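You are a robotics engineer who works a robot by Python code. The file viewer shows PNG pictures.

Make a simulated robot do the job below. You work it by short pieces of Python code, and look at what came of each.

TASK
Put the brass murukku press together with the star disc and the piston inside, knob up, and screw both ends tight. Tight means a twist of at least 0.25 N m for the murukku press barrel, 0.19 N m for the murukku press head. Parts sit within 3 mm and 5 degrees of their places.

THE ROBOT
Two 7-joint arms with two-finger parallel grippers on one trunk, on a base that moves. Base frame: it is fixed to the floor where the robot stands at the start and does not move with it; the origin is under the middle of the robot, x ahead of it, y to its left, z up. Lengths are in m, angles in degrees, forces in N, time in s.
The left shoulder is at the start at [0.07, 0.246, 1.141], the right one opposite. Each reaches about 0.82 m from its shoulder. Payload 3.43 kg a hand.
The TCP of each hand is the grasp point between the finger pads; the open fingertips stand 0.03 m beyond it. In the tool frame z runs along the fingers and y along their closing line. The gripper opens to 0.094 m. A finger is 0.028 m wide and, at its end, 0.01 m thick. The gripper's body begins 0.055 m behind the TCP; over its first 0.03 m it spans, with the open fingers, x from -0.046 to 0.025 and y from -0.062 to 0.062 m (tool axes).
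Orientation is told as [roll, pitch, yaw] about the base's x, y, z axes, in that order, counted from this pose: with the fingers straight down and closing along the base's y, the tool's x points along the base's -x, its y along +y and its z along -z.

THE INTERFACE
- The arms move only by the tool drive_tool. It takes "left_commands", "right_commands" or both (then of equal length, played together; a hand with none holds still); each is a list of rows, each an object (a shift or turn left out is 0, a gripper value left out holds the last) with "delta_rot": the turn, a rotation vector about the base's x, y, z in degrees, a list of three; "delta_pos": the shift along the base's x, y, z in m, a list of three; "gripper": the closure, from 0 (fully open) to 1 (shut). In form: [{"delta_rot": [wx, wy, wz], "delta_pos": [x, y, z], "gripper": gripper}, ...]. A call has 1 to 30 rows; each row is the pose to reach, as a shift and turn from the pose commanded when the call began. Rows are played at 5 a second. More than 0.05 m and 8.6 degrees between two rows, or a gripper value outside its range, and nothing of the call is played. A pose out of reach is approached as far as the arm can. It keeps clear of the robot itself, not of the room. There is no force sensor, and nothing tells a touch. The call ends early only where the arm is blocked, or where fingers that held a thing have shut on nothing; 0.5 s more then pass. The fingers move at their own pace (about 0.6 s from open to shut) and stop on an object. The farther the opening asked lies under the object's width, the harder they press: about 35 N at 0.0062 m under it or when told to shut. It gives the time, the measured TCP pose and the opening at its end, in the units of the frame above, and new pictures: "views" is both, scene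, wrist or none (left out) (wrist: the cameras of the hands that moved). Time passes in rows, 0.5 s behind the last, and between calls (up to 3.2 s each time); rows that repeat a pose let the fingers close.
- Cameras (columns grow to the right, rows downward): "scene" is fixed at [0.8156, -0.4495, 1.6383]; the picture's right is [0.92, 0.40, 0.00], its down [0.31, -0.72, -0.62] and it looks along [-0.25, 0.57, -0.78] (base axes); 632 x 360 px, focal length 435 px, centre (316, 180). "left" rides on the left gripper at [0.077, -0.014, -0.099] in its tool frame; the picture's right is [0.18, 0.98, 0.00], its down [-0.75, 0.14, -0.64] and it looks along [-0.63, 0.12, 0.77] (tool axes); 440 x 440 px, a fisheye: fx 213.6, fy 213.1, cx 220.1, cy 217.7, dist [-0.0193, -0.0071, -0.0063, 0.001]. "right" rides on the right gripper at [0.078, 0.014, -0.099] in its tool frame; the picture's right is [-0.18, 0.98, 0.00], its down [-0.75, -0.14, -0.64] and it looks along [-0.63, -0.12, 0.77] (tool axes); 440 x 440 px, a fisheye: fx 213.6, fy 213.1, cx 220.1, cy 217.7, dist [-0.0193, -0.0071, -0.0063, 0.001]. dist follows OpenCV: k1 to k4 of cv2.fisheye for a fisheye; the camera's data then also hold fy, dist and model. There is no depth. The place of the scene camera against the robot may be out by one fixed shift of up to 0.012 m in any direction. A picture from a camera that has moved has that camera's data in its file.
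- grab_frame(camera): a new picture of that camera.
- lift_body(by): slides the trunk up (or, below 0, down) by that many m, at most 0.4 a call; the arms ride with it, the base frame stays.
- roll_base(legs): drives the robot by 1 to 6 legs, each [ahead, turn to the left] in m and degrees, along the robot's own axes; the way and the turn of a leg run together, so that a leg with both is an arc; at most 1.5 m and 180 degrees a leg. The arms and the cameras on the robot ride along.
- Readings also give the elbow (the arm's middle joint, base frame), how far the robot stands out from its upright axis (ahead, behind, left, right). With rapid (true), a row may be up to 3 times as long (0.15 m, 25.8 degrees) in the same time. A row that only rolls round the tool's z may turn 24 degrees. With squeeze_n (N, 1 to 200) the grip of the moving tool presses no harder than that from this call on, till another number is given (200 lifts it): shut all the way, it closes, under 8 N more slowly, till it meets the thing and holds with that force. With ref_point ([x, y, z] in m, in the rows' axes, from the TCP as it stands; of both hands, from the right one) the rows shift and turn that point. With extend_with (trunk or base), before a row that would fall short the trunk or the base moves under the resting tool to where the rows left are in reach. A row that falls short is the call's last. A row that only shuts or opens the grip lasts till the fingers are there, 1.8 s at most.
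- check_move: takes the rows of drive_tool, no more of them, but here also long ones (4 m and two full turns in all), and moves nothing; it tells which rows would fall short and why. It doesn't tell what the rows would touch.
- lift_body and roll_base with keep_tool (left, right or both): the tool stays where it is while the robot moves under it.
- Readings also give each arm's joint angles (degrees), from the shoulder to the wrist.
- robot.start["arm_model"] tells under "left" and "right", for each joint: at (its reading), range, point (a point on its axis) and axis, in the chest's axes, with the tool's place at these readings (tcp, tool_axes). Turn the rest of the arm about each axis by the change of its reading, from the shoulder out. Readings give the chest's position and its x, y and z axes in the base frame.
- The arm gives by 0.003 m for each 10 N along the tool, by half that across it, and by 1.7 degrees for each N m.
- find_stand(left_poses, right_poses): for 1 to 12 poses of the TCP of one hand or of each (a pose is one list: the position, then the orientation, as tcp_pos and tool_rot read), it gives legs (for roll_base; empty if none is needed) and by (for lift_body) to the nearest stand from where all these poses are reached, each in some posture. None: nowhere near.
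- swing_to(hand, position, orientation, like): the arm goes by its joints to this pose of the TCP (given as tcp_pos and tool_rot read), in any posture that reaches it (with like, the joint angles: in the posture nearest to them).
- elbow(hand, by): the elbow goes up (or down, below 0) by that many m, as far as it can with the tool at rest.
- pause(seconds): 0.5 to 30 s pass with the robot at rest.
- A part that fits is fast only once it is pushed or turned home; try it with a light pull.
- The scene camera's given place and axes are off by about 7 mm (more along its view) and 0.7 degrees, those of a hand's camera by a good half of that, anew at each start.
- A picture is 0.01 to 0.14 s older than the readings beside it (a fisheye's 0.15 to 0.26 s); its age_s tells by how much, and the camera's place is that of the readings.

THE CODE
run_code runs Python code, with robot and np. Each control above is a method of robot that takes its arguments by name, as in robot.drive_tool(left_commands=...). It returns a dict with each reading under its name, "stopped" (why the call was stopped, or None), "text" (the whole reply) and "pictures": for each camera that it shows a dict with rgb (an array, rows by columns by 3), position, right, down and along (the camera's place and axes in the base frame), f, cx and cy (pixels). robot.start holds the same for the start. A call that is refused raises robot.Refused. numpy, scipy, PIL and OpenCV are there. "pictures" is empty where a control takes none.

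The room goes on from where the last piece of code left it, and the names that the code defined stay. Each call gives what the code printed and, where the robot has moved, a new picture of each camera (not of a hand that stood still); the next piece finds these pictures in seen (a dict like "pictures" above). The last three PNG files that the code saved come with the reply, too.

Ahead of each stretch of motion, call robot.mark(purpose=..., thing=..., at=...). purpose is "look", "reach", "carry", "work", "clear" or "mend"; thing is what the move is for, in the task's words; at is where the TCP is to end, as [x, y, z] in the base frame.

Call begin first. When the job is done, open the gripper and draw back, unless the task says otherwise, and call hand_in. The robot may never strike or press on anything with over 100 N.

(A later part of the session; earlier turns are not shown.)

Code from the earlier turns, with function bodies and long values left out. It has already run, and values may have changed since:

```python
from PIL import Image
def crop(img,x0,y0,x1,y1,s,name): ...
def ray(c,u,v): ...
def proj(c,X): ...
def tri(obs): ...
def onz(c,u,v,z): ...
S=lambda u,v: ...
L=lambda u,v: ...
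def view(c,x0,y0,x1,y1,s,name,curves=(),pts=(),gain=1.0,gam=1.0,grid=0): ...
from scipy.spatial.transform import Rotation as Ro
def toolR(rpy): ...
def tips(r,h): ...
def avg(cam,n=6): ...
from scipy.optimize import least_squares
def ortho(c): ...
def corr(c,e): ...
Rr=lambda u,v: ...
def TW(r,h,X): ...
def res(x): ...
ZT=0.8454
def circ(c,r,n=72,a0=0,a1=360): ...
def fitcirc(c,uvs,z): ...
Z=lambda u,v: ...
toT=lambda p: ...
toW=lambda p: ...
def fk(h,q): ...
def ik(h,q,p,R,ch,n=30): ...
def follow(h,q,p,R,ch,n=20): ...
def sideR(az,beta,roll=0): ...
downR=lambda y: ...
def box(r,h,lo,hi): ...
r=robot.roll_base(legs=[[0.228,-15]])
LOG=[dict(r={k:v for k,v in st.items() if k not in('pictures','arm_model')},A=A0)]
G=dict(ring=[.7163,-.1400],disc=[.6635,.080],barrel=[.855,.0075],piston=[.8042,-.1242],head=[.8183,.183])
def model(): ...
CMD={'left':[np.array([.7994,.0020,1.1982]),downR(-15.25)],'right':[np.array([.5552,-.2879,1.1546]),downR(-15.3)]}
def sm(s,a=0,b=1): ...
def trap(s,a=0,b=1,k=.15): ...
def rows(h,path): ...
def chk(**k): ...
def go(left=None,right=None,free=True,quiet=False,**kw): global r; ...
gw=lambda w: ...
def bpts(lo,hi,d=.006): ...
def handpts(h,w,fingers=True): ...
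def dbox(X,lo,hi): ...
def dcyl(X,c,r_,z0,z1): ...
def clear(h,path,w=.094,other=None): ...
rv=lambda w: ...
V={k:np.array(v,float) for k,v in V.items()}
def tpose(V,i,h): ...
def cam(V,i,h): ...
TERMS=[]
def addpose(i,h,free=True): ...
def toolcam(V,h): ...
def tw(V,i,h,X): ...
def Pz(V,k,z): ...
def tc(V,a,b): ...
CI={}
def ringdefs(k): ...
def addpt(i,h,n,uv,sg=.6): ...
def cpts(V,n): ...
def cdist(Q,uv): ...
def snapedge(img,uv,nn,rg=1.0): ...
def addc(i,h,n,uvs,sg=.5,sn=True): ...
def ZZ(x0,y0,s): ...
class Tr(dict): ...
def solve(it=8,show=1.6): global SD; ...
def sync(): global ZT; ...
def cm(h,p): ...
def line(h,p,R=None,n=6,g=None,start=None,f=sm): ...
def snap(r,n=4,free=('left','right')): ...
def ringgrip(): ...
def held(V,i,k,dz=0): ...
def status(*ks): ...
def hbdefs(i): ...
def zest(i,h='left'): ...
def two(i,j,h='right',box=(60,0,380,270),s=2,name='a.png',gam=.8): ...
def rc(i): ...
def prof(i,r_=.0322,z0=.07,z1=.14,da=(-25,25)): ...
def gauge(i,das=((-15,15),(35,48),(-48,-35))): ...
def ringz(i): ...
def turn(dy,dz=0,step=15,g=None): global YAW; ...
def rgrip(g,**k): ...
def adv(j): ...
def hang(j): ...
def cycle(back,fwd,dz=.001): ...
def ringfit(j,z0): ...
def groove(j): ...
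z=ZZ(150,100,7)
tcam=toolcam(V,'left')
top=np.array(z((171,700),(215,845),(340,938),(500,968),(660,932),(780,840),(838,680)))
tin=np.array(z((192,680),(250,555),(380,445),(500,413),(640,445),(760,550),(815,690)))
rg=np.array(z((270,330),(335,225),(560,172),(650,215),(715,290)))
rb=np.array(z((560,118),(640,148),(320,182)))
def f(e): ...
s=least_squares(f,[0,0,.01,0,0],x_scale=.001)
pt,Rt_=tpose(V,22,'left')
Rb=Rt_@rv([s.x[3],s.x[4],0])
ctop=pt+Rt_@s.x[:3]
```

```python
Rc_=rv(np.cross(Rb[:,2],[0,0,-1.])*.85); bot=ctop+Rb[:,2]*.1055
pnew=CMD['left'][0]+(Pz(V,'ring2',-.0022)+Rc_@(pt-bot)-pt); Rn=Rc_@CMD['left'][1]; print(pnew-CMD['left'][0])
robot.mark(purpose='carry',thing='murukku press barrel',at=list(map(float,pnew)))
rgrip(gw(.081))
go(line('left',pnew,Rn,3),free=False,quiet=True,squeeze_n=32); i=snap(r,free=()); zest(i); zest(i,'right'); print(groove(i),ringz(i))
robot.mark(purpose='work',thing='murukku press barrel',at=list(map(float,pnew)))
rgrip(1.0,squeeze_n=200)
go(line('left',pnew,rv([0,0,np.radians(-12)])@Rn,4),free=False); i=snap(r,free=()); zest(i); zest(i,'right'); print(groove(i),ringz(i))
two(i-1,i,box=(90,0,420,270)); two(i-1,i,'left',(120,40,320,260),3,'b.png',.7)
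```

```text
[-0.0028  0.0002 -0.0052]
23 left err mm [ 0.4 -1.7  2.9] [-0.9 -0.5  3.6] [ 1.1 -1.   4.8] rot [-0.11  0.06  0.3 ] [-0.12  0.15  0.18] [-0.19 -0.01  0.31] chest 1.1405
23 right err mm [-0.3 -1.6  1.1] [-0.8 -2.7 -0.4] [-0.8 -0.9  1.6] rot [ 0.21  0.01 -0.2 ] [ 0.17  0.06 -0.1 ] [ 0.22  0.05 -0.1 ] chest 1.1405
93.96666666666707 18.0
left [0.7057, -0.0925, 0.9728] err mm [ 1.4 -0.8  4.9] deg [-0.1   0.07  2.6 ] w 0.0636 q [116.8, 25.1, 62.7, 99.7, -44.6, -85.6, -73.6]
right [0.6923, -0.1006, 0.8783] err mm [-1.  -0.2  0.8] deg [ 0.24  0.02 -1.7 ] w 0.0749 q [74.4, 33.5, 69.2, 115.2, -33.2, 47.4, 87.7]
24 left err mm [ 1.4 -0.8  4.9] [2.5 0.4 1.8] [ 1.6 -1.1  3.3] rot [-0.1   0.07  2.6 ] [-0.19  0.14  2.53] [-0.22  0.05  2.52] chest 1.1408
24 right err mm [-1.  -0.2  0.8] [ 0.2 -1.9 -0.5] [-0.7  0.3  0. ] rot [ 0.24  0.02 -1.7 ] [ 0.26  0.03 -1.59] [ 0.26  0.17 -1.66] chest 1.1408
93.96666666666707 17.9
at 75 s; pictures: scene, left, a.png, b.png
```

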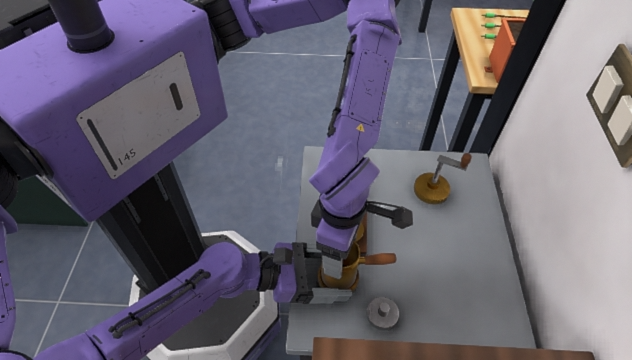

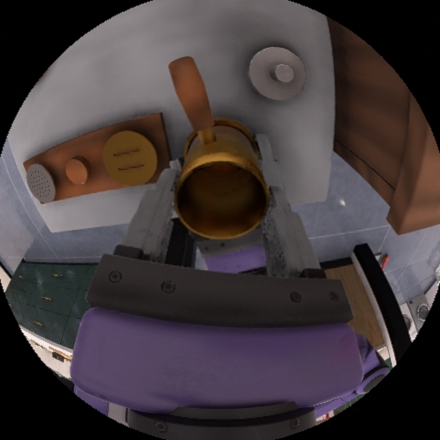

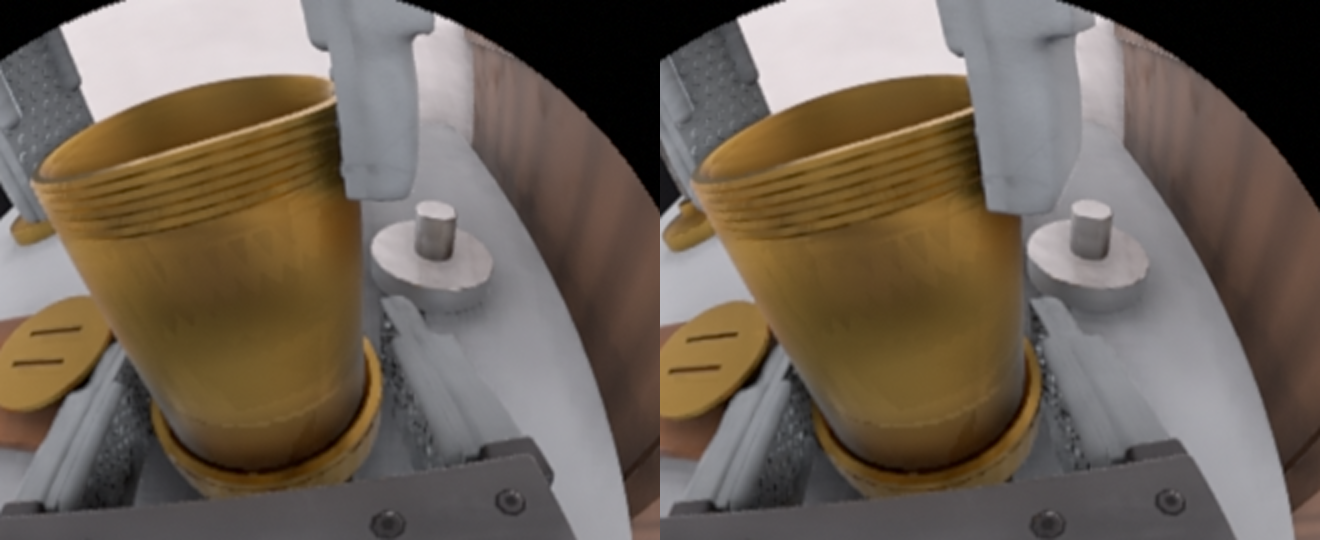

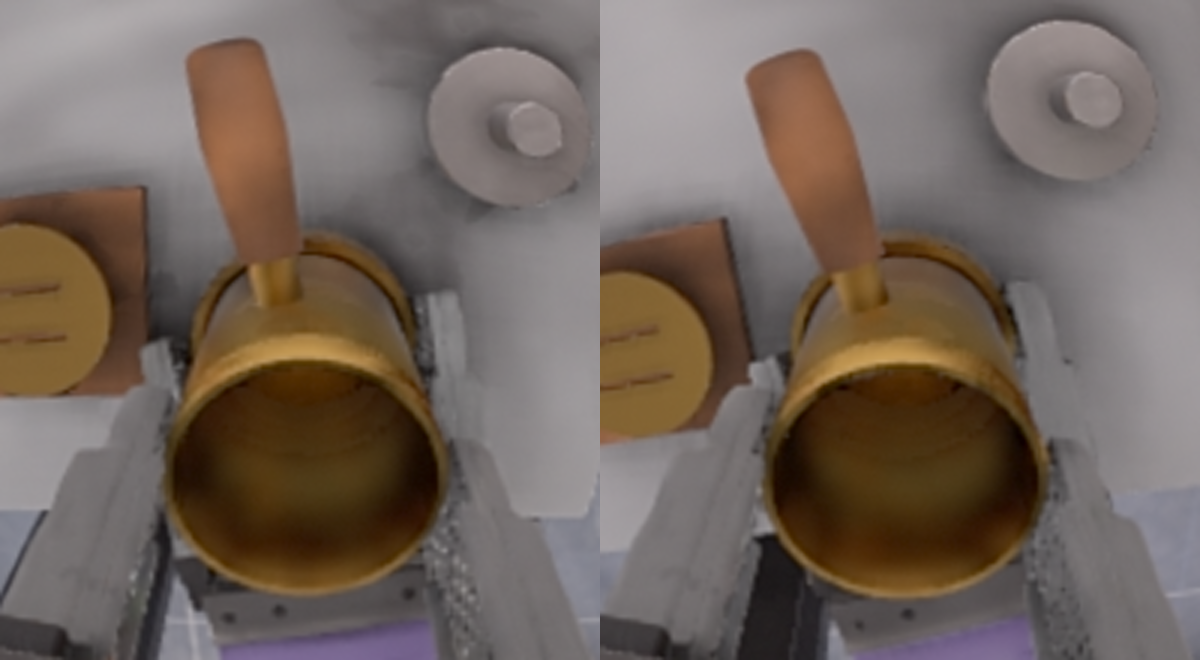

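```python
G['barrel']=G['ring']=list(V['ring2'])
p0,Ra=CMD['left']; YP=-175; n=13; ss=np.linspace(0,1,n+1)[1:]
p1=cm('left',[*V['piston'],ZT+.0353+.03+.008]); w_=Ro.from_matrix(downR(YP)@Ra.T).as_rotvec()
LP=[(p0,Ra,gw(.076))]+[(np.r_[p0[:2]+(p1-p0)[:2]*sm(s,.2,.65),p0[2]+.036*sm(s,0,.28)+(p1[2]-p0[2]-.036)*sm(s,.5,1)],rv(w_*sm(s,.2,.7))@Ra,gw(.076) if s<.35 else gw(.034)) for s in ss]
clear('left',LP[:7],.076);clear('left',LP[7:]+[(p1-[0,0,.022],downR(YP),None)],.05); chk(left=LP)
robot.mark(purpose='reach',thing='piston',at=[float(p1[0]),float(p1[1]),float(p1[2]-.021)])
go(LP); i=snap(r,free=('left',)); zest(i); zest(i,'right'); print(groove(i))
view(cam(V,i,'left'),150,110,300,255,7,'a.png',[cpts(V,k) for k in('p_t','p_k')],gam=.8)
view(cam(V,i,'right'),80,0,330,255,5,'b.png',[cpts(V,k) for k in('p_t','slot')],gam=.8);
```

```text
left {'barrel': (0.0038, 0), 'other': (0.0185, 0)}
left {'table': (0.0221, 7), 'dresser': (0.0257, 7), 'fruit': (0.0587, 7), 'ring': (0.0387, 7), 'barrel': (0.0179, 7), 'piston': (0.0101, 7), 'other': (0.045, 7)}
every row is in reach
left [0.8029, -0.1276, 0.9232] err mm [ 0.1 -1.2  0.2] deg [-0.01  0.1  -0.1 ] w 0.0335 q [104.8, 12.0, 60.9, 67.6, -40.5, -86.5, -86.5]
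right [0.6945, -0.1005, 0.8778] err mm [ 1.2 -0.1  0.3] deg [ 0.37 -0.13 -0.01] w 0.0749 q [74.5, 34.1, 69.4, 114.8, -33.4, 44.5, 88.8]
25 left err mm [ 0.1 -1.2  0.2] [ 1.6  0.1 -0.4] [ 0.4 -0.7  0.4] rot [-0.01  0.1  -0.1 ] [-0.02  0.01 -0.12] [ 0.01  0.04 -0.06] chest 1.1404
25 right err mm [ 1.2 -0.1  0.3] [ 1.6 -1.7  0.3] [ 0.5 -0.   1.2] rot [ 0.37 -0.13 -0.01] [ 0.36 -0.05 -0.01] [ 0.37 -0.12 -0.05] chest 1.1404
94.18333333333375
at 79 s; pictures: scene, left, a.png, b.png
```

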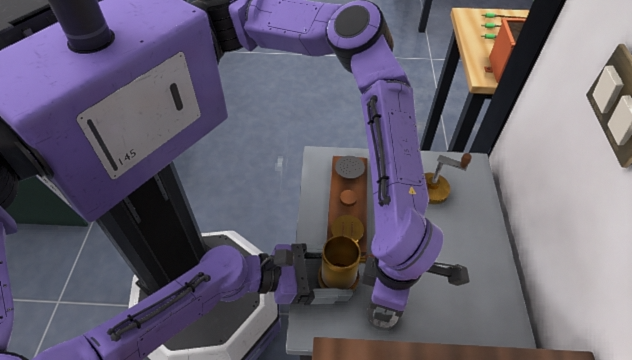

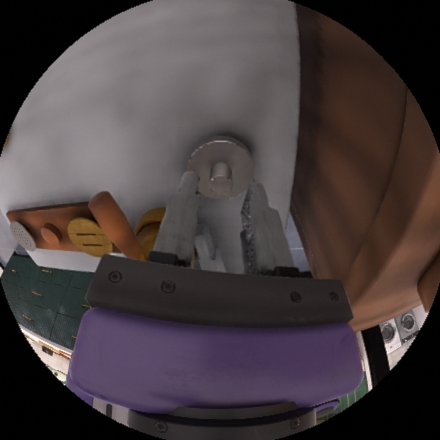

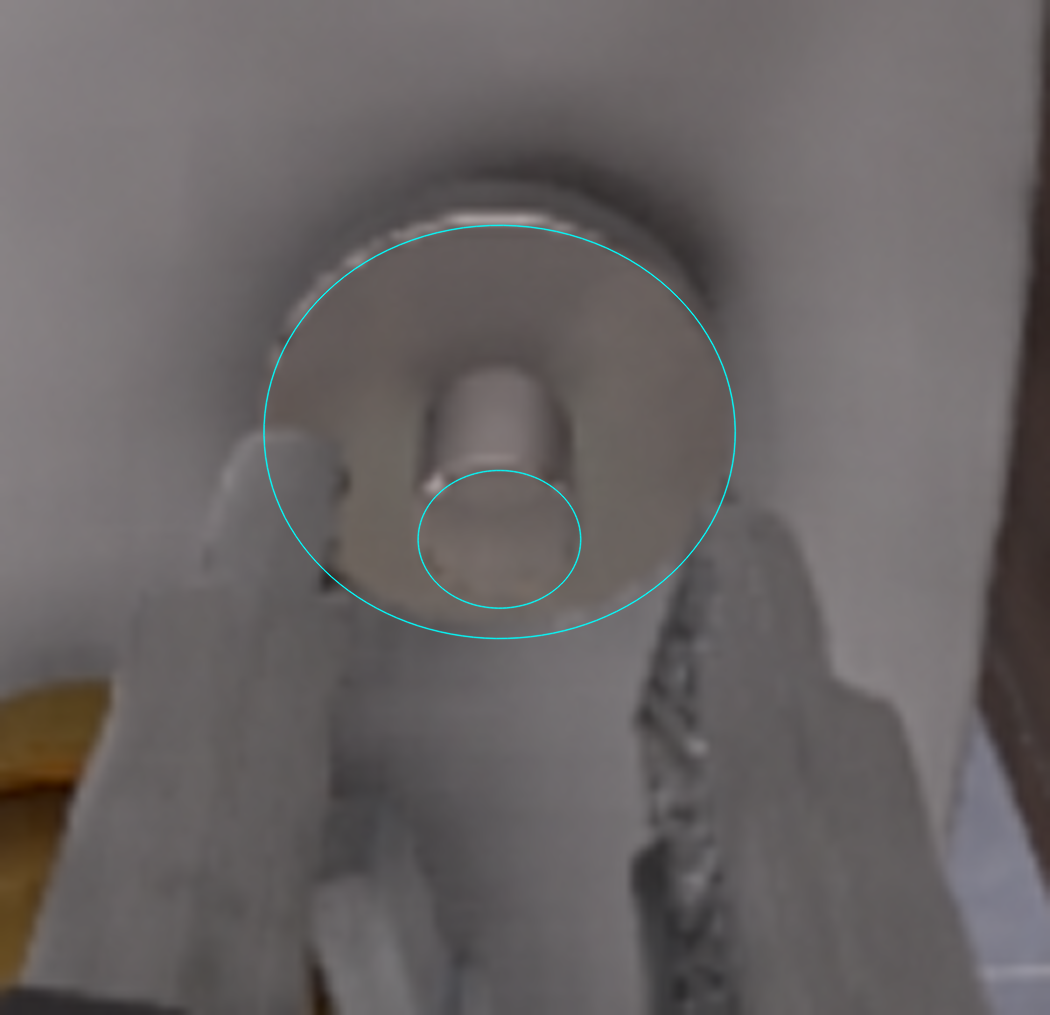

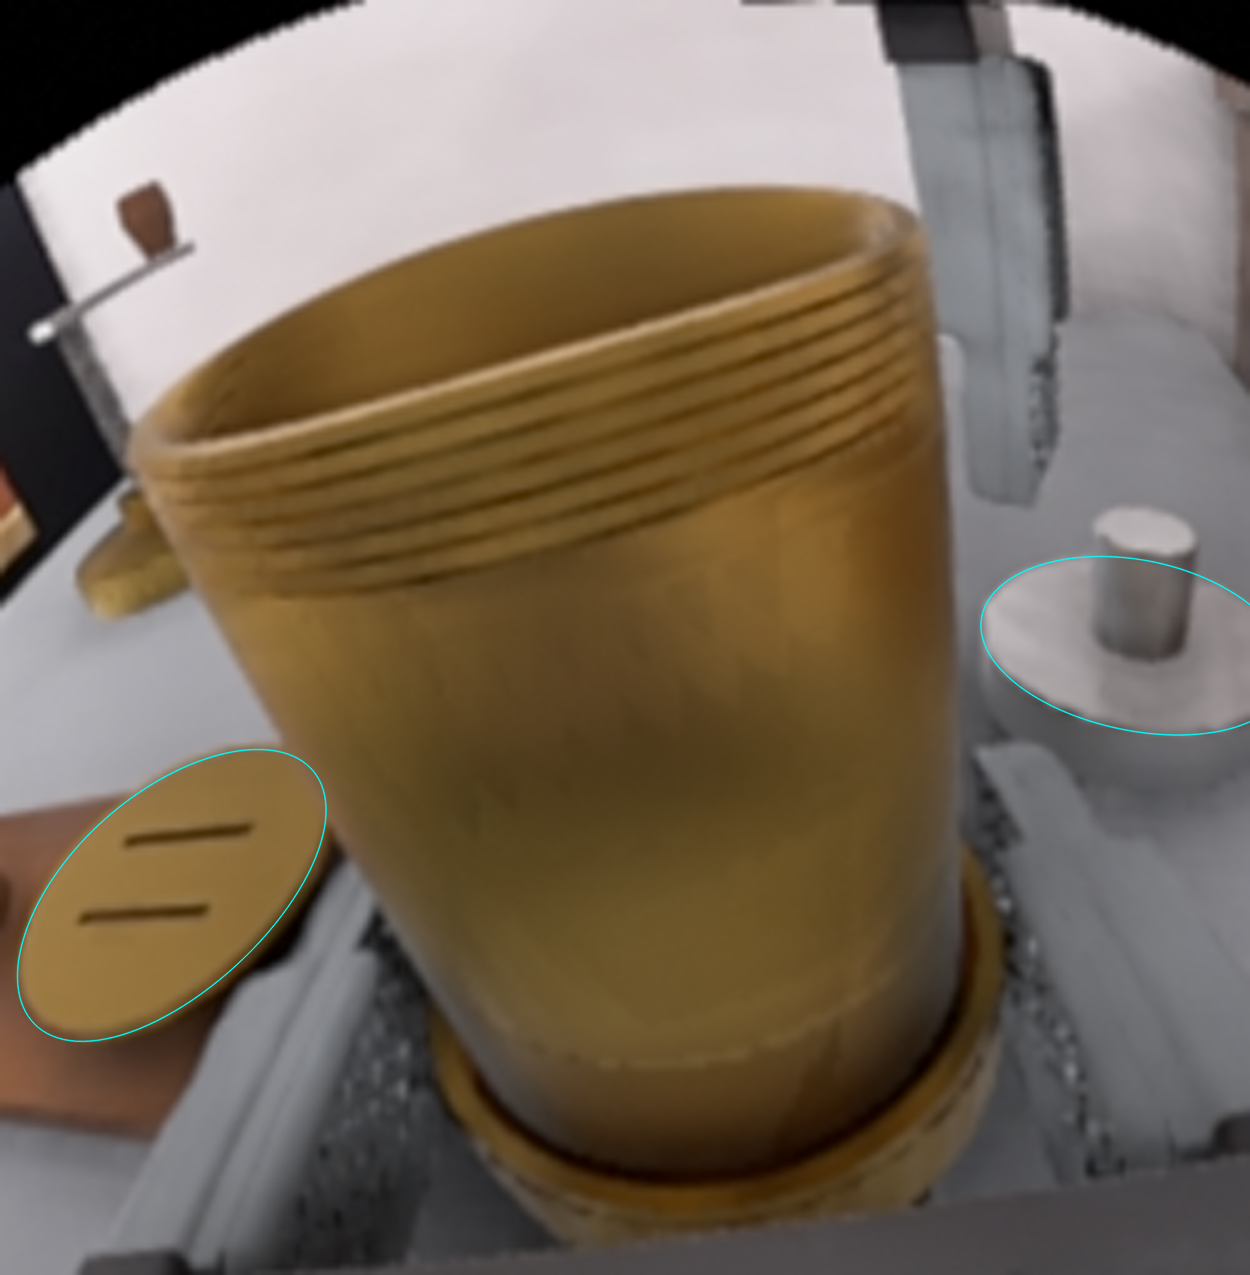

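```python
TERMS[:]=[(n,f) for n,f in TERMS if not any(n.startswith(f'pose{j}{h}') for j in range(9,26) for h in('left','right'))]
def addpose2(i,h):
    e=V.get(f'p{i}{h}',np.zeros(6)).copy(); addpose(i,h,False); V[f'p{i}{h}']=e; pc,Rcm=LOG[i]['cmd'][h]
    TERMS.append((f'cmd{i}{h}',lambda V:np.r_[(tpose(V,i,h)[0]-pc-V['o'+h][:3])/.0008,Ro.from_matrix(tpose(V,i,h)[1]@Rcm.T).as_rotvec()/.004]))
for h in('left','right'): addpose2(25,h)
z=ZZ(150,110,7)
addc(25,'left','p_t',z((274,352),(325,277),(400,232),(497,217),(590,233),(550,622),(660,565)),sn=False);addc(25,'left','p_b',z((500,178),(600,202),(680,265),(420,195)))
addc(25,'left','p_kb',z((497,362),(445,385),(550,385)));addc(25,'left','p_k',z((490,460),(431,486)),sn=False)
V['press']=np.array([*V['ring2'],.1055]); ringdefs('press')
CI['m_o']=lambda V:(Pz(V,'press',V['press'][2]),.0317); CI['m_g']=lambda V:(Pz(V,'press',V['press'][2]-.0115),.0322);CI['m_m']=lambda V:(Pz(V,'press',V['press'][2]),.0303)
z=ZZ(80,0,5)
addc(25,'right','m_o',z((131,452),(175,385),(300,303),(450,238),(620,196),(760,185),(870,195),(922,232)))
addc(25,'right','m_m',z((260,436),(420,394),(580,343),(720,301),(840,260)),sn=False)
addc(25,'right','m_g',z((290,592),(420,577),(560,541),(700,499),(830,452)),sn=False,sg=.8)
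addc(25,'right','press_to',z((1004,960),(985,875),(432,1040)));addc(25,'right','press_ti',z((480,1085),(560,1155),(680,1185),(810,1158),(920,1080),(972,975)))
addc(25,'right','slot',z((20,965),(90,1037),(230,970),(328,815),(260,745),(120,800)));addc(25,'right','p_k',z((1092,527),(1140,508),(1197,537),(1150,556)));addc(25,'right','p_t',z((983,620),(1040,563),(1060,702),(1180,732)))
addpt(25,'right','cknob',z((138,191))[0],.8);addpt(25,'right','rodtop',z((62,315))[0],.8)
solve(4,2.5); status('Eleft','oleft','press','ring2','piston','pd','head','hd','cknob'); print(tpose(V,25,'left')[0],CMD['left'][0])
view(cam(V,25,'scene'),290,215,390,315,9,'a.png',[cpts(V,'m_o')],gam=.7);
```

```text
cost 461.3397501843464 step 1.9658318753031288e-05
4left:ring_ti [ 4.   2.8  0.3  0.2  3.9  2.9 -0.5]
Eleft [-0.001  -0.0049 -0.0024  0.0013 -0.0001 -0.0042] [0.3 0.3 0.4 1.4 1.5 1.4]
oleft [ 0.0011  0.0001 -0.0008 -0.0001  0.0003 -0.0008] [0.2 0.2 0.3 0.7 0.7 0.7]
press [ 0.7085 -0.0921  0.1055] [0.4 0.4 0.4]
ring2 [ 0.7086 -0.0919] [0.3 0.3]
piston [ 0.8044 -0.1262] [0.3 0.3]
pd [0.0279 0.0136 0.0088 0.0355] [0.1 0.3 0.1 0.4]
head [0.8182 0.1804] [0.5 0.5]
hd [0.0376 0.0145 0.0129 0.0315 0.1036] [0.3 0.7 0.3 0.5 0.8]
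cknob [0.8602 0.1765 0.1348] [1.7 2.2 1.1]
[ 0.8034 -0.127   0.9229] [ 0.8028 -0.1264  0.923 ]
at 79 s; pictures: a.png
```

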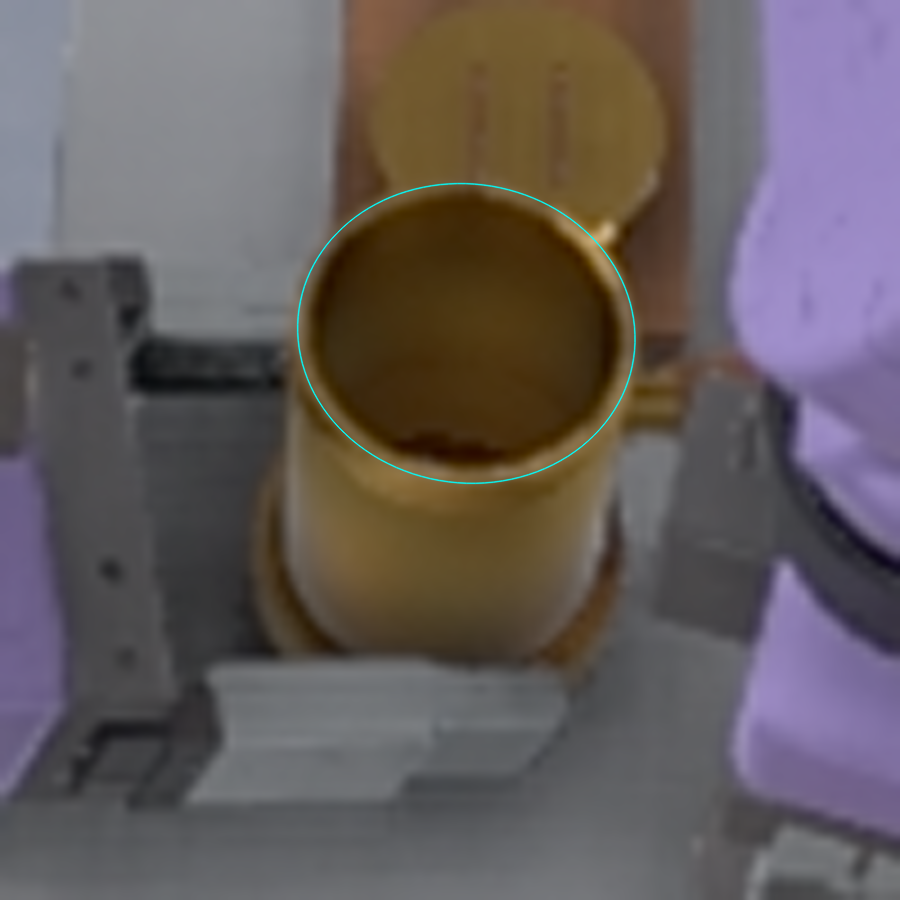

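```python
ZT=V['zt'][0]; pt=tpose(V,25,'left')[0]; DO=pt-CMD['left'][0]; GH=.0225
p=np.array([*V['piston'],ZT+GH+.03])-DO
robot.mark(purpose='reach',thing='piston',at=list(map(float,p)))
pa=line('left',p,n=4); pa.append((p,pa[-1][1],1.0))
go(pa,squeeze_n=20,free=False); assert .014<r['left_width']<.021
n=13; ss=np.linspace(0,1,n+1)[1:]; p0=p; p1=np.r_[V['press'][:2]-[.0011,0],p[2]+V['press'][2]+.007]
LP=[(np.r_[p0[:2]+(p1-p0)[:2]*sm(s,.38,.92),p0[2]+.125*sm(s,0,.52)+(p1[2]-p0[2]-.125)*sm(s,.75,1)],downR(YP+15*sm(s)),None) for s in ss]
print([(round(np.hypot(*(q[0][:2]-V['press'][:2])),3),round(q[0][2]-p0[2],3)) for q in LP])
robot.mark(purpose='carry',thing='piston',at=[float(p1[0]),float(p1[1]),float(p1[2]-.05)])
go(LP); i=snap(r,free=()); zest(i); print(i)
view(cam(V,i,'left'),150,110,300,255,7,'a.png',gam=.8)
view(cam(V,i,'right'),80,0,300,130,6,'b.png',gam=.8);
```

```text
left [0.8055, -0.1249, 0.9017] err mm [1.7 0.7 0.3] deg [-0.01  0.1  -0.  ] w 0.0174 q [101.8, 12.3, 61.6, 67.0, -43.6, -85.0, -87.0]
right [0.6945, -0.1006, 0.8777] err mm [ 1.2 -0.2  0.2] deg [ 0.37 -0.13 -0.01] w 0.0749 q [74.2, 34.1, 69.4, 114.7, -33.7, 44.4, 89.0]
[(np.float64(0.101), np.float64(0.007)), (np.float64(0.101), np.float64(0.026)), (np.float64(0.101), np.float64(0.052)), (np.float64(0.101), np.float64(0.08)), (np.float64(0.101), np.float64(0.104)), (np.float64(0.095), np.float64(0.121)), (np.float64(0.08), np.float64(0.125)), (np.float64(0.06), np.float64(0.125)), (np.float64(0.038), np.float64(0.125)), (np.float64(0.018), np.float64(0.125)), (np.float64(0.004), np.float64(0.121)), (np.float64(0.001), np.float64(0.115)), (np.float64(0.001), np.float64(0.112))]
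left [0.7092, -0.0924, 1.0136] err mm [ 1.8 -0.3 -0.3] deg [0.  0.  0.2] w 0.0173 q [124.2, 23.6, 59.9, 97.2, -34.2, -87.5, -58.2]
right [0.6945, -0.1006, 0.8777] err mm [ 1.2 -0.2  0.2] deg [ 0.42 -0.21 -0.01] w 0.0749 q [74.3, 34.1, 69.4, 114.7, -33.7, 44.4, 88.9]
26 left err mm [ 1.8 -0.3 -0.3] [ 2.1  1.6 -0.8] [ 1.   0.2 -0.4] rot [0.  0.  0.2] [-0.04  0.02  0.13] [ 0.01 -0.05  0.2 ] chest 1.1414
26
at 84 s; pictures: scene, left, a.png, b.png
```

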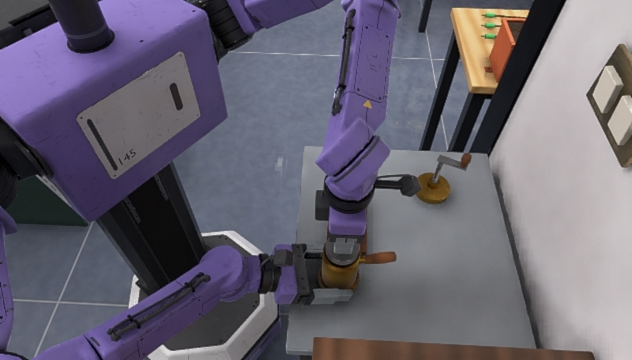

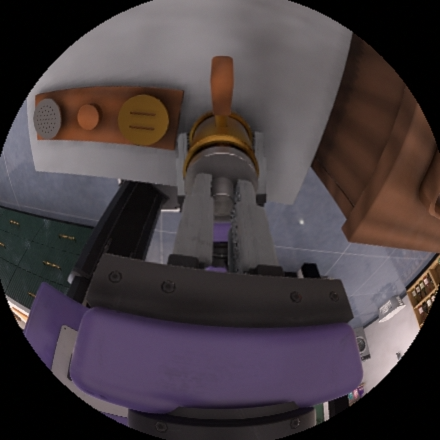

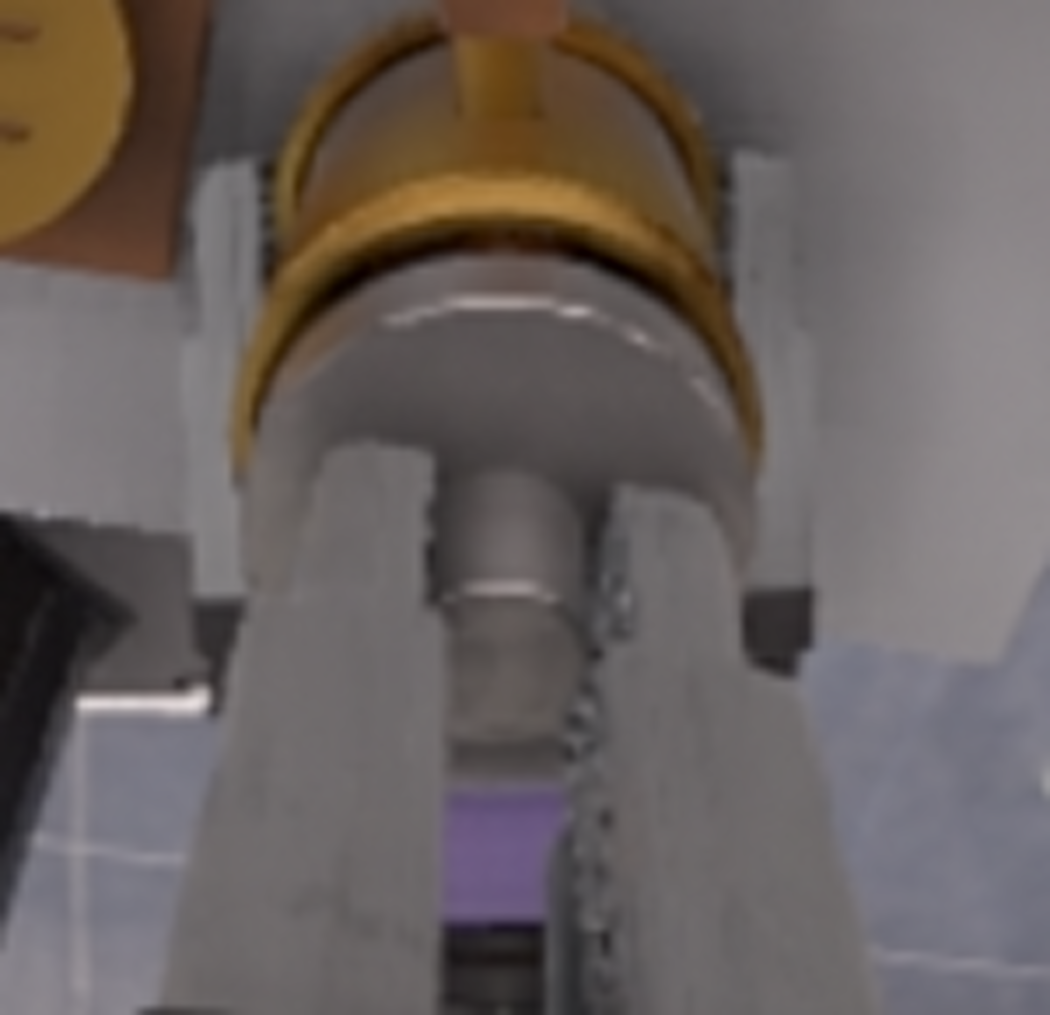

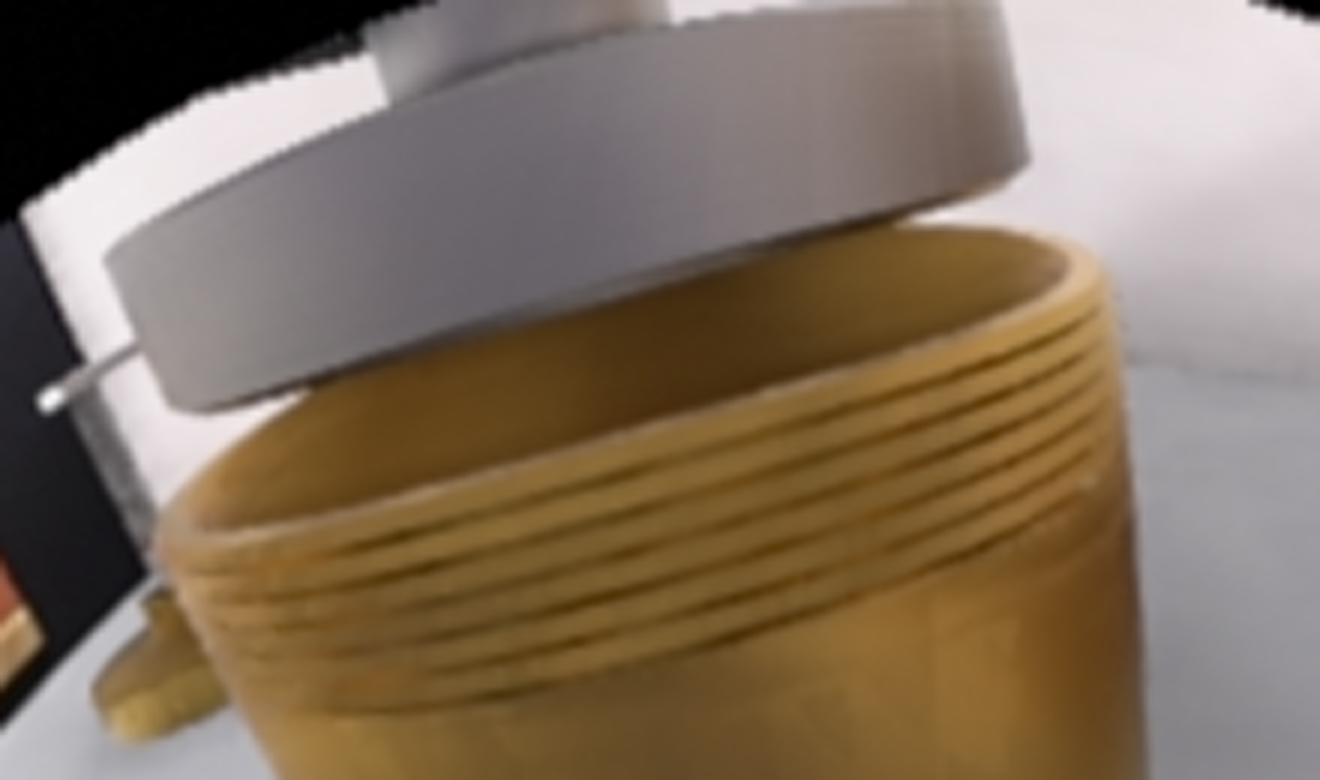

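```python
def use(i,tie=None):
    TERMS[:]=[(n,f) for n,f in TERMS if n not in(f'pose{i}left',f'pose{i}right')]
    for h in('left','right'): addpose2(i,h)
    if tie: TERMS.append((f'tie{i}',lambda V:np.r_[(tpose(V,tie,'right')[0]-tpose(V,i,'right')[0])/.0001,Ro.from_matrix(tpose(V,tie,'right')[1]@tpose(V,i,'right')[1].T).as_rotvec()/.0005]))
use(26,25)
V['hp']=np.array([0,0,.03+GH,0,0.]); TERMS.append(('hpp',lambda V:V['hp'][[1,3,4]]/[.0003,.005,.008]))
CI['hp_b']=lambda V:(held(V,26,'hp',-.0008)[0],V['pd'][0],held(V,26,'hp')[1]); CI['hp_t']=lambda V:(held(V,26,'hp',-V['pd'][1])[0],V['pd'][0],held(V,26,'hp')[1]); CI['m_i']=lambda V:(Pz(V,'press',V['press'][2]),V['bd'][1])
z=ZZ(80,0,6)
addc(26,'right','hp_b',z((174,402),(1029,160),(330,362),(600,283),(860,213)),sn=False);addc(26,'right','hp_t',z((105,255),(200,188),(330,128),(560,48),(760,12)))
addc(26,'right','m_o',z((157,545),(210,460),(1040,234),(1105,275)))
z=ZZ(150,110,7)
addc(26,'left','hp_b',z((275,375),(345,296),(420,261),(500,250),(590,264),(670,307),(730,385)));addc(26,'left','hp_t',z((240,540),(757,520)))
addc(26,'left','m_i',z((275,355),(345,277),(420,241),(500,229),(590,243),(670,288),(730,365)));addc(26,'left','m_o',z((230,450),(764,440)))
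addpt(26,'left','rack3',z((170,278))[0]);addc(26,'left','slot',z((134,70),(100,175),(20,240)))
solve(4,2.5); status('press','hp','pd','bd')
c,Rb=held(V,26,'hp'); d=c-Pz(V,'press',V['press'][2]); print('piston bottom - mouth mm',d*1000,'axis',Rb[:,2],'tcp',tpose(V,26,'left')[0],CMD['left'][0])
```

```text
cost 486.4690079699623 step 0.00014068134977439923
4left:ring_ti [ 4.1  2.8  0.4  0.2  3.9  2.8 -0.5]
press [ 0.7084 -0.0921  0.1054] [0.3 0.3 0.3]
hp [ 0.0003 -0.0001  0.0522  0.0003 -0.0003] [0.3 0.2 0.6 3.7 7.2]
pd [0.0279 0.0135 0.0088 0.0354] [0.1 0.1 0.1 0.3]
bd [0.0317 0.0294 0.099 ] [0.2 0.1 0.3]
piston bottom - mouth mm [0.9858 0.3667 6.7045] axis [-0.0008 -0.0003 -1.    ] tcp [ 0.7093 -0.0919  1.0132] [ 0.7074 -0.0921  1.0139]
at 84 s; pictures: none, as the robot has not moved
```

```python
p0,Ra=CMD['left']; p=p0-[d[0],d[1],.049]; n=9
pa=[(np.r_[p0[:2]+(p-p0)[:2]*sm(s,0,.2),p0[2]+(p-p0)[2]*sm(s)],Ra,None) for s in np.linspace(0,1,n+1)[1:]]
robot.mark(purpose='carry',thing='piston',at=list(map(float,p)))
go(pa,free=False)
assert r['left_tcp_pos'][2]-p[2]<.003 and not r['stopped']
go([(p,Ra,gw(.024))],free=False); i=snap(r,free=()); zest(i)
view(cam(V,i,'left'),150,110,300,255,5,'a.png',gam=.6)
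view(cam(V,i,'right'),80,0,300,130,4,'b.png',gam=.8);
```

```text
left [0.7074, -0.0933, 0.9649] err mm [ 0.9 -0.8  0. ] deg [ 0.03 -0.09  0.1 ] w 0.0173 q [119.5, 23.1, 58.2, 98.7, -41.2, -81.7, -58.1]
right [0.6945, -0.1006, 0.8777] err mm [ 1.2 -0.2  0.2] deg [ 0.34 -0.14 -0.1 ] w 0.0749 q [74.4, 34.2, 69.4, 114.8, -33.5, 44.5, 88.8]
left [0.7078, -0.0928, 0.9644] err mm [ 1.3 -0.3 -0.5] deg [-0.06 -0.13  0.1 ] w 0.024 q [119.5, 23.0, 58.2, 98.6, -41.3, -81.6, -58.1]
right [0.6945, -0.1006, 0.8777] err mm [ 1.2 -0.2  0.2] deg [ 0.34 -0.14 -0.1 ] w 0.0749 q [74.5, 34.1, 69.4, 114.8, -33.4, 44.5, 88.8]
27 left err mm [ 1.3 -0.3 -0.5] [ 1.3  0.5 -0.6] [ 0.4 -0.5  0.5] rot [-0.06 -0.13  0.1 ] [ 0.02 -0.17  0.14] [ 0.04 -0.29  0.1 ] chest 1.1399
at 87 s; pictures: scene, left, a.png, b.png
```

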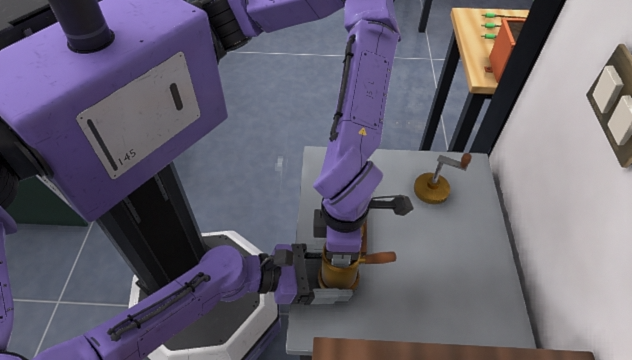

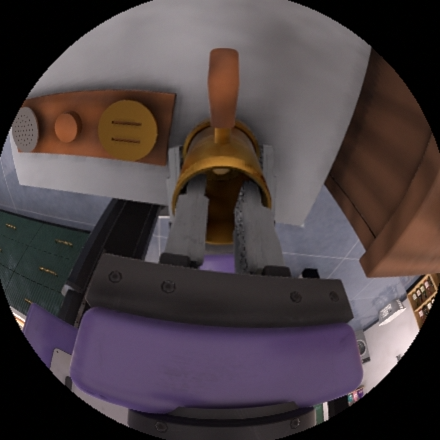

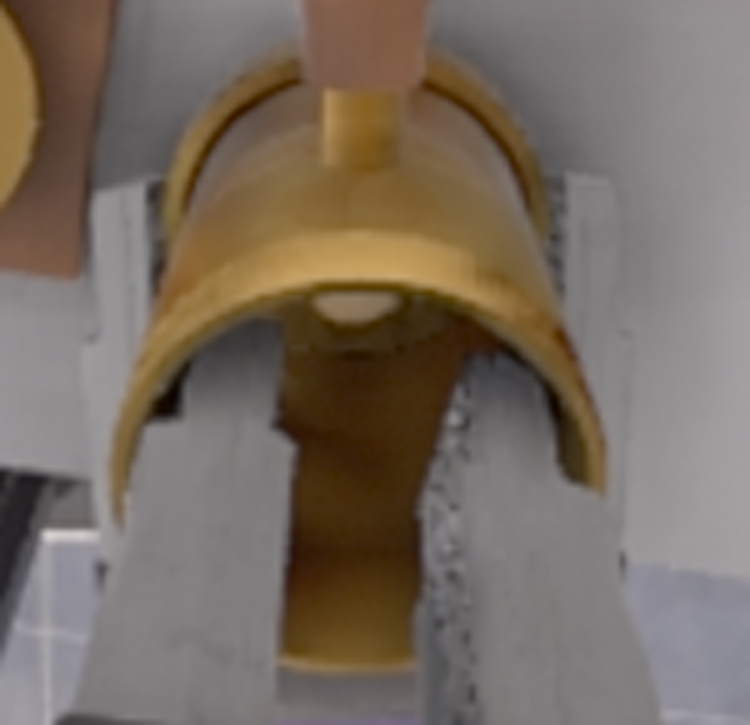

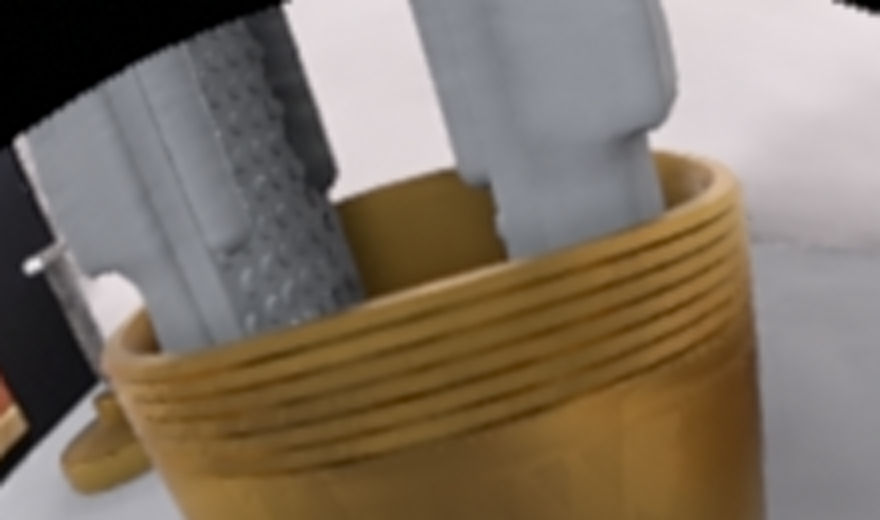

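```python
use(27,25); z=ZZ(150,110,5)
addc(27,'left','m_o',z((110,480),(607,470),(350,672)));addc(27,'left','m_i',z((135,470),(165,385),(240,315),(480,320),(560,400),(585,470)));addpt(27,'left','rack3',z((80,276))[0])
solve(3,3)
c=cam(V,27,'left')
a=view(c,190,145,255,195,10,None,gam=.55)
b=view(c,190,145,255,195,10,None,[circ(Pz(V,'press',.0045+.0354),.0088),circ(Pz(V,'press',.0045+.0135),.0279)],gam=.55)
Image.fromarray(np.hstack([a,b])).save('a.png')
dk=V['cknob'][:2]-V['head']; print(np.hypot(*dk),np.degrees(np.arctan2(dk[1],dk[0])))
def crank(c0,az,zb):
    R=rv([0,0,np.radians(az)]); o=np.array([c0[0],c0[1],zb])
    return [o+np.array([[-.007,-.007,.1036],[.051,-.007,.1036],[.051,.007,.1036],[-.007,.007,.1036],[-.007,-.007,.1036]])@R.T,circ(o+R@[.043,0,.127],.0095),circ(o+[0,0,.0315],.0129),circ(o+[0,0,.02],.0129),circ(o+[0,0,.0145],.0376)]
a=view(cam(V,1,'left'),275,90,345,175,8,None,crank(V['head'],-6,ZT),gam=.7)
b=view(cam(V,0,'scene'),405,135,480,220,8,None,crank(V['head'],-6,ZT),gam=.7)
Image.fromarray(np.hstack([a,b])).save('b.png')
a=view(cam(V,2,'left'),340,125,440,275,6,None,crank(V['head'],-6,ZT),gam=.7)
b=view(cam(V,6,'right'),70,25,145,125,9,None,crank(V['head'],-6,ZT),gam=.8)
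Image.fromarray(np.hstack([a,b])).save('c.png')
```

```text
cost 504.703420996139 step 0.00012275565098563318
0.04218896315527648 -5.501080150738668
at 87 s; pictures: a.png, b.png, c.png
```

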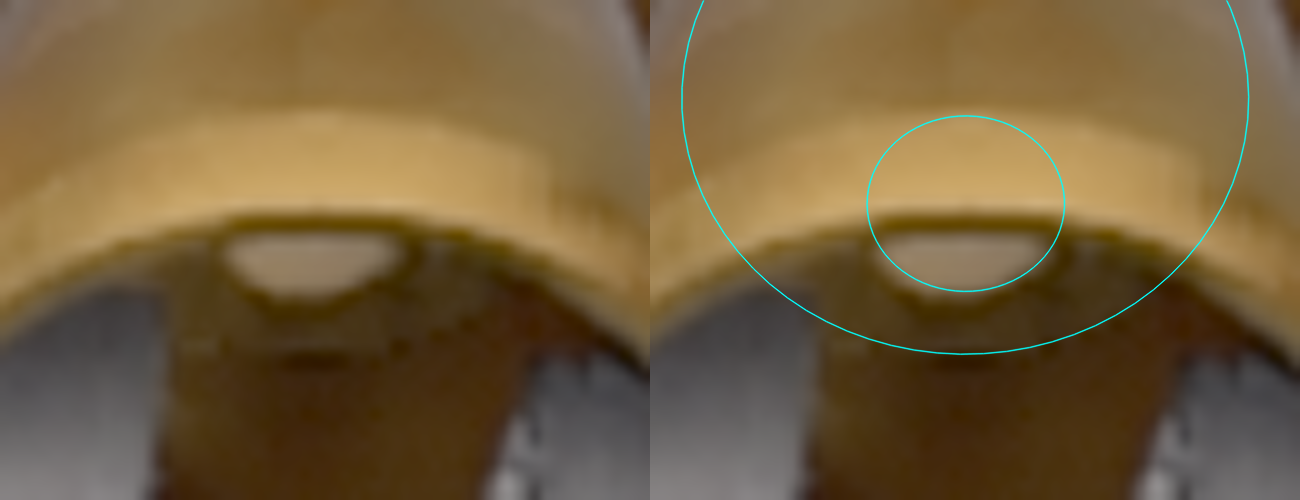

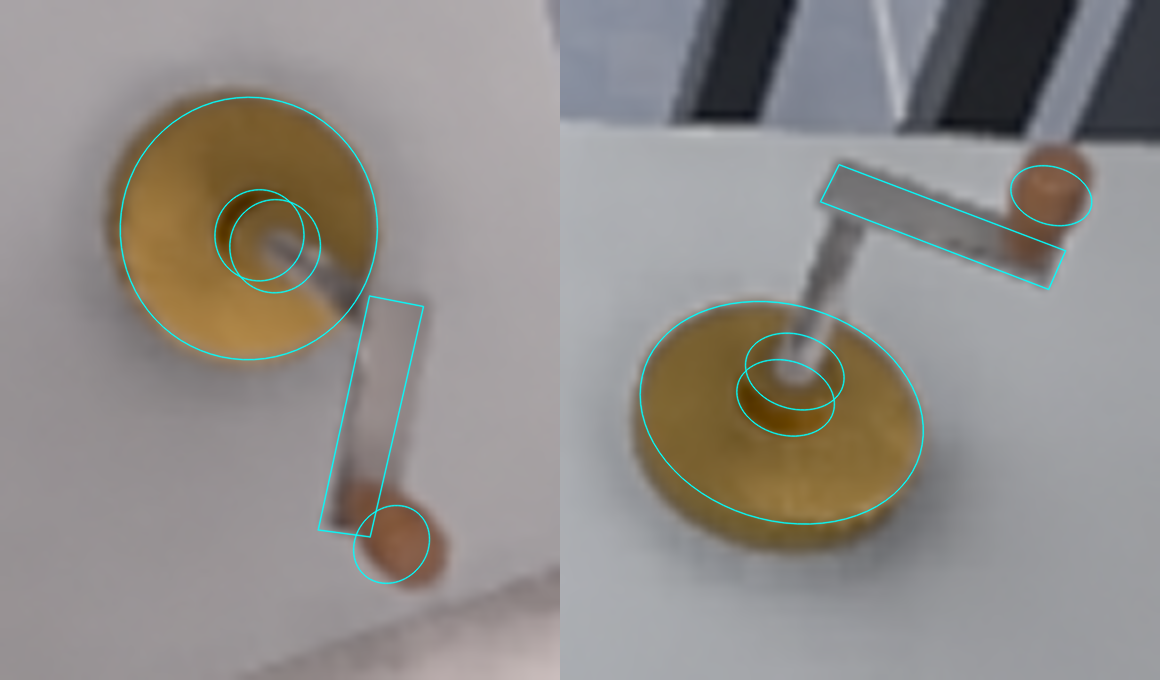

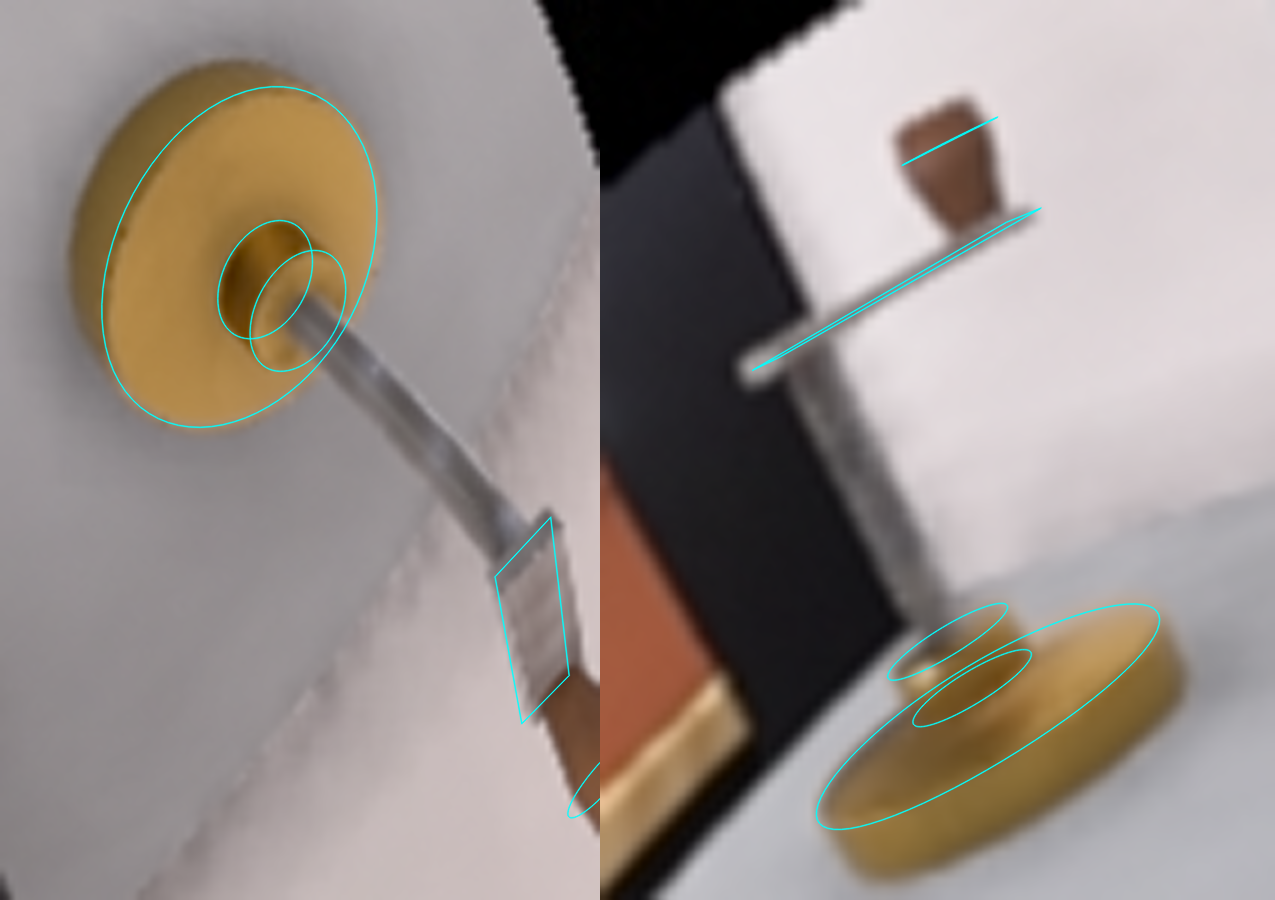

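```python
sync(); G['barrel']=G['ring']=G['piston']=list(V['press'][:2])
p0,Ra=CMD['left']; YH=-184.5; n=18; ss=np.linspace(0,1,n+1)[1:]
p1=np.array([V['head'][0]-.0012,V['head'][1],ZT+.06+.03])
LP=[(np.r_[p0[:2]+(p1-p0)[:2]*sm(s,.15,.72),p0[2]+.08*sm(s,0,.3)+(p1[2]-p0[2]-.08)*sm(s,.64,1)],downR(-160+(YH+160)*sm(s,.15,.7)),None if s<.25 else gw(.042)) for s in ss]
clear('left',LP,.042); chk(left=LP)
robot.mark(purpose='reach',thing='murukku press head',at=[float(p1[0]),float(p1[1]),float(ZT+.0525)])
go(LP); i=snap(r,free=()); zest(i); use(i,25); print(i)
view(cam(V,i,'left'),120,90,320,290,5,'a.png',gam=.7)
view(cam(V,i,'left'),120,90,320,290,4,'b.png',crank(V['head'],-4.5,ZT),gam=.7)
view(cam(V,i,'scene'),300,100,500,310,5,'c.png',gam=.7);
```

```text
left {'wall': (0.0431, 12), 'barrel': (-0.0099, 0), 'head': (-0.0391, 15), 'other': (0.0372, 0)}
every row is in reach
left [0.819, 0.1799, 0.9396] err mm [ 1.8 -0.6  0.6] deg [ 0.21  0.08 -0.1 ] w 0.0421 q [115.7, 61.7, 55.6, 95.0, -51.0, -93.2, -112.9]
right [0.6945, -0.1007, 0.8777] err mm [ 1.2 -0.3  0.2] deg [ 0.34 -0.14 -0.  ] w 0.0749 q [74.5, 34.2, 69.4, 114.9, -33.4, 44.5, 88.8]
28 left err mm [ 1.8 -0.6  0.6] [1.6 1.  0.2] [ 1.  -0.8  0.9] rot [ 0.21  0.08 -0.1 ] [ 0.15  0.21 -0.12] [ 0.08  0.14 -0.03] chest 1.1401
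28
at 91 s; pictures: scene, left, a.png, b.png, c.png
```

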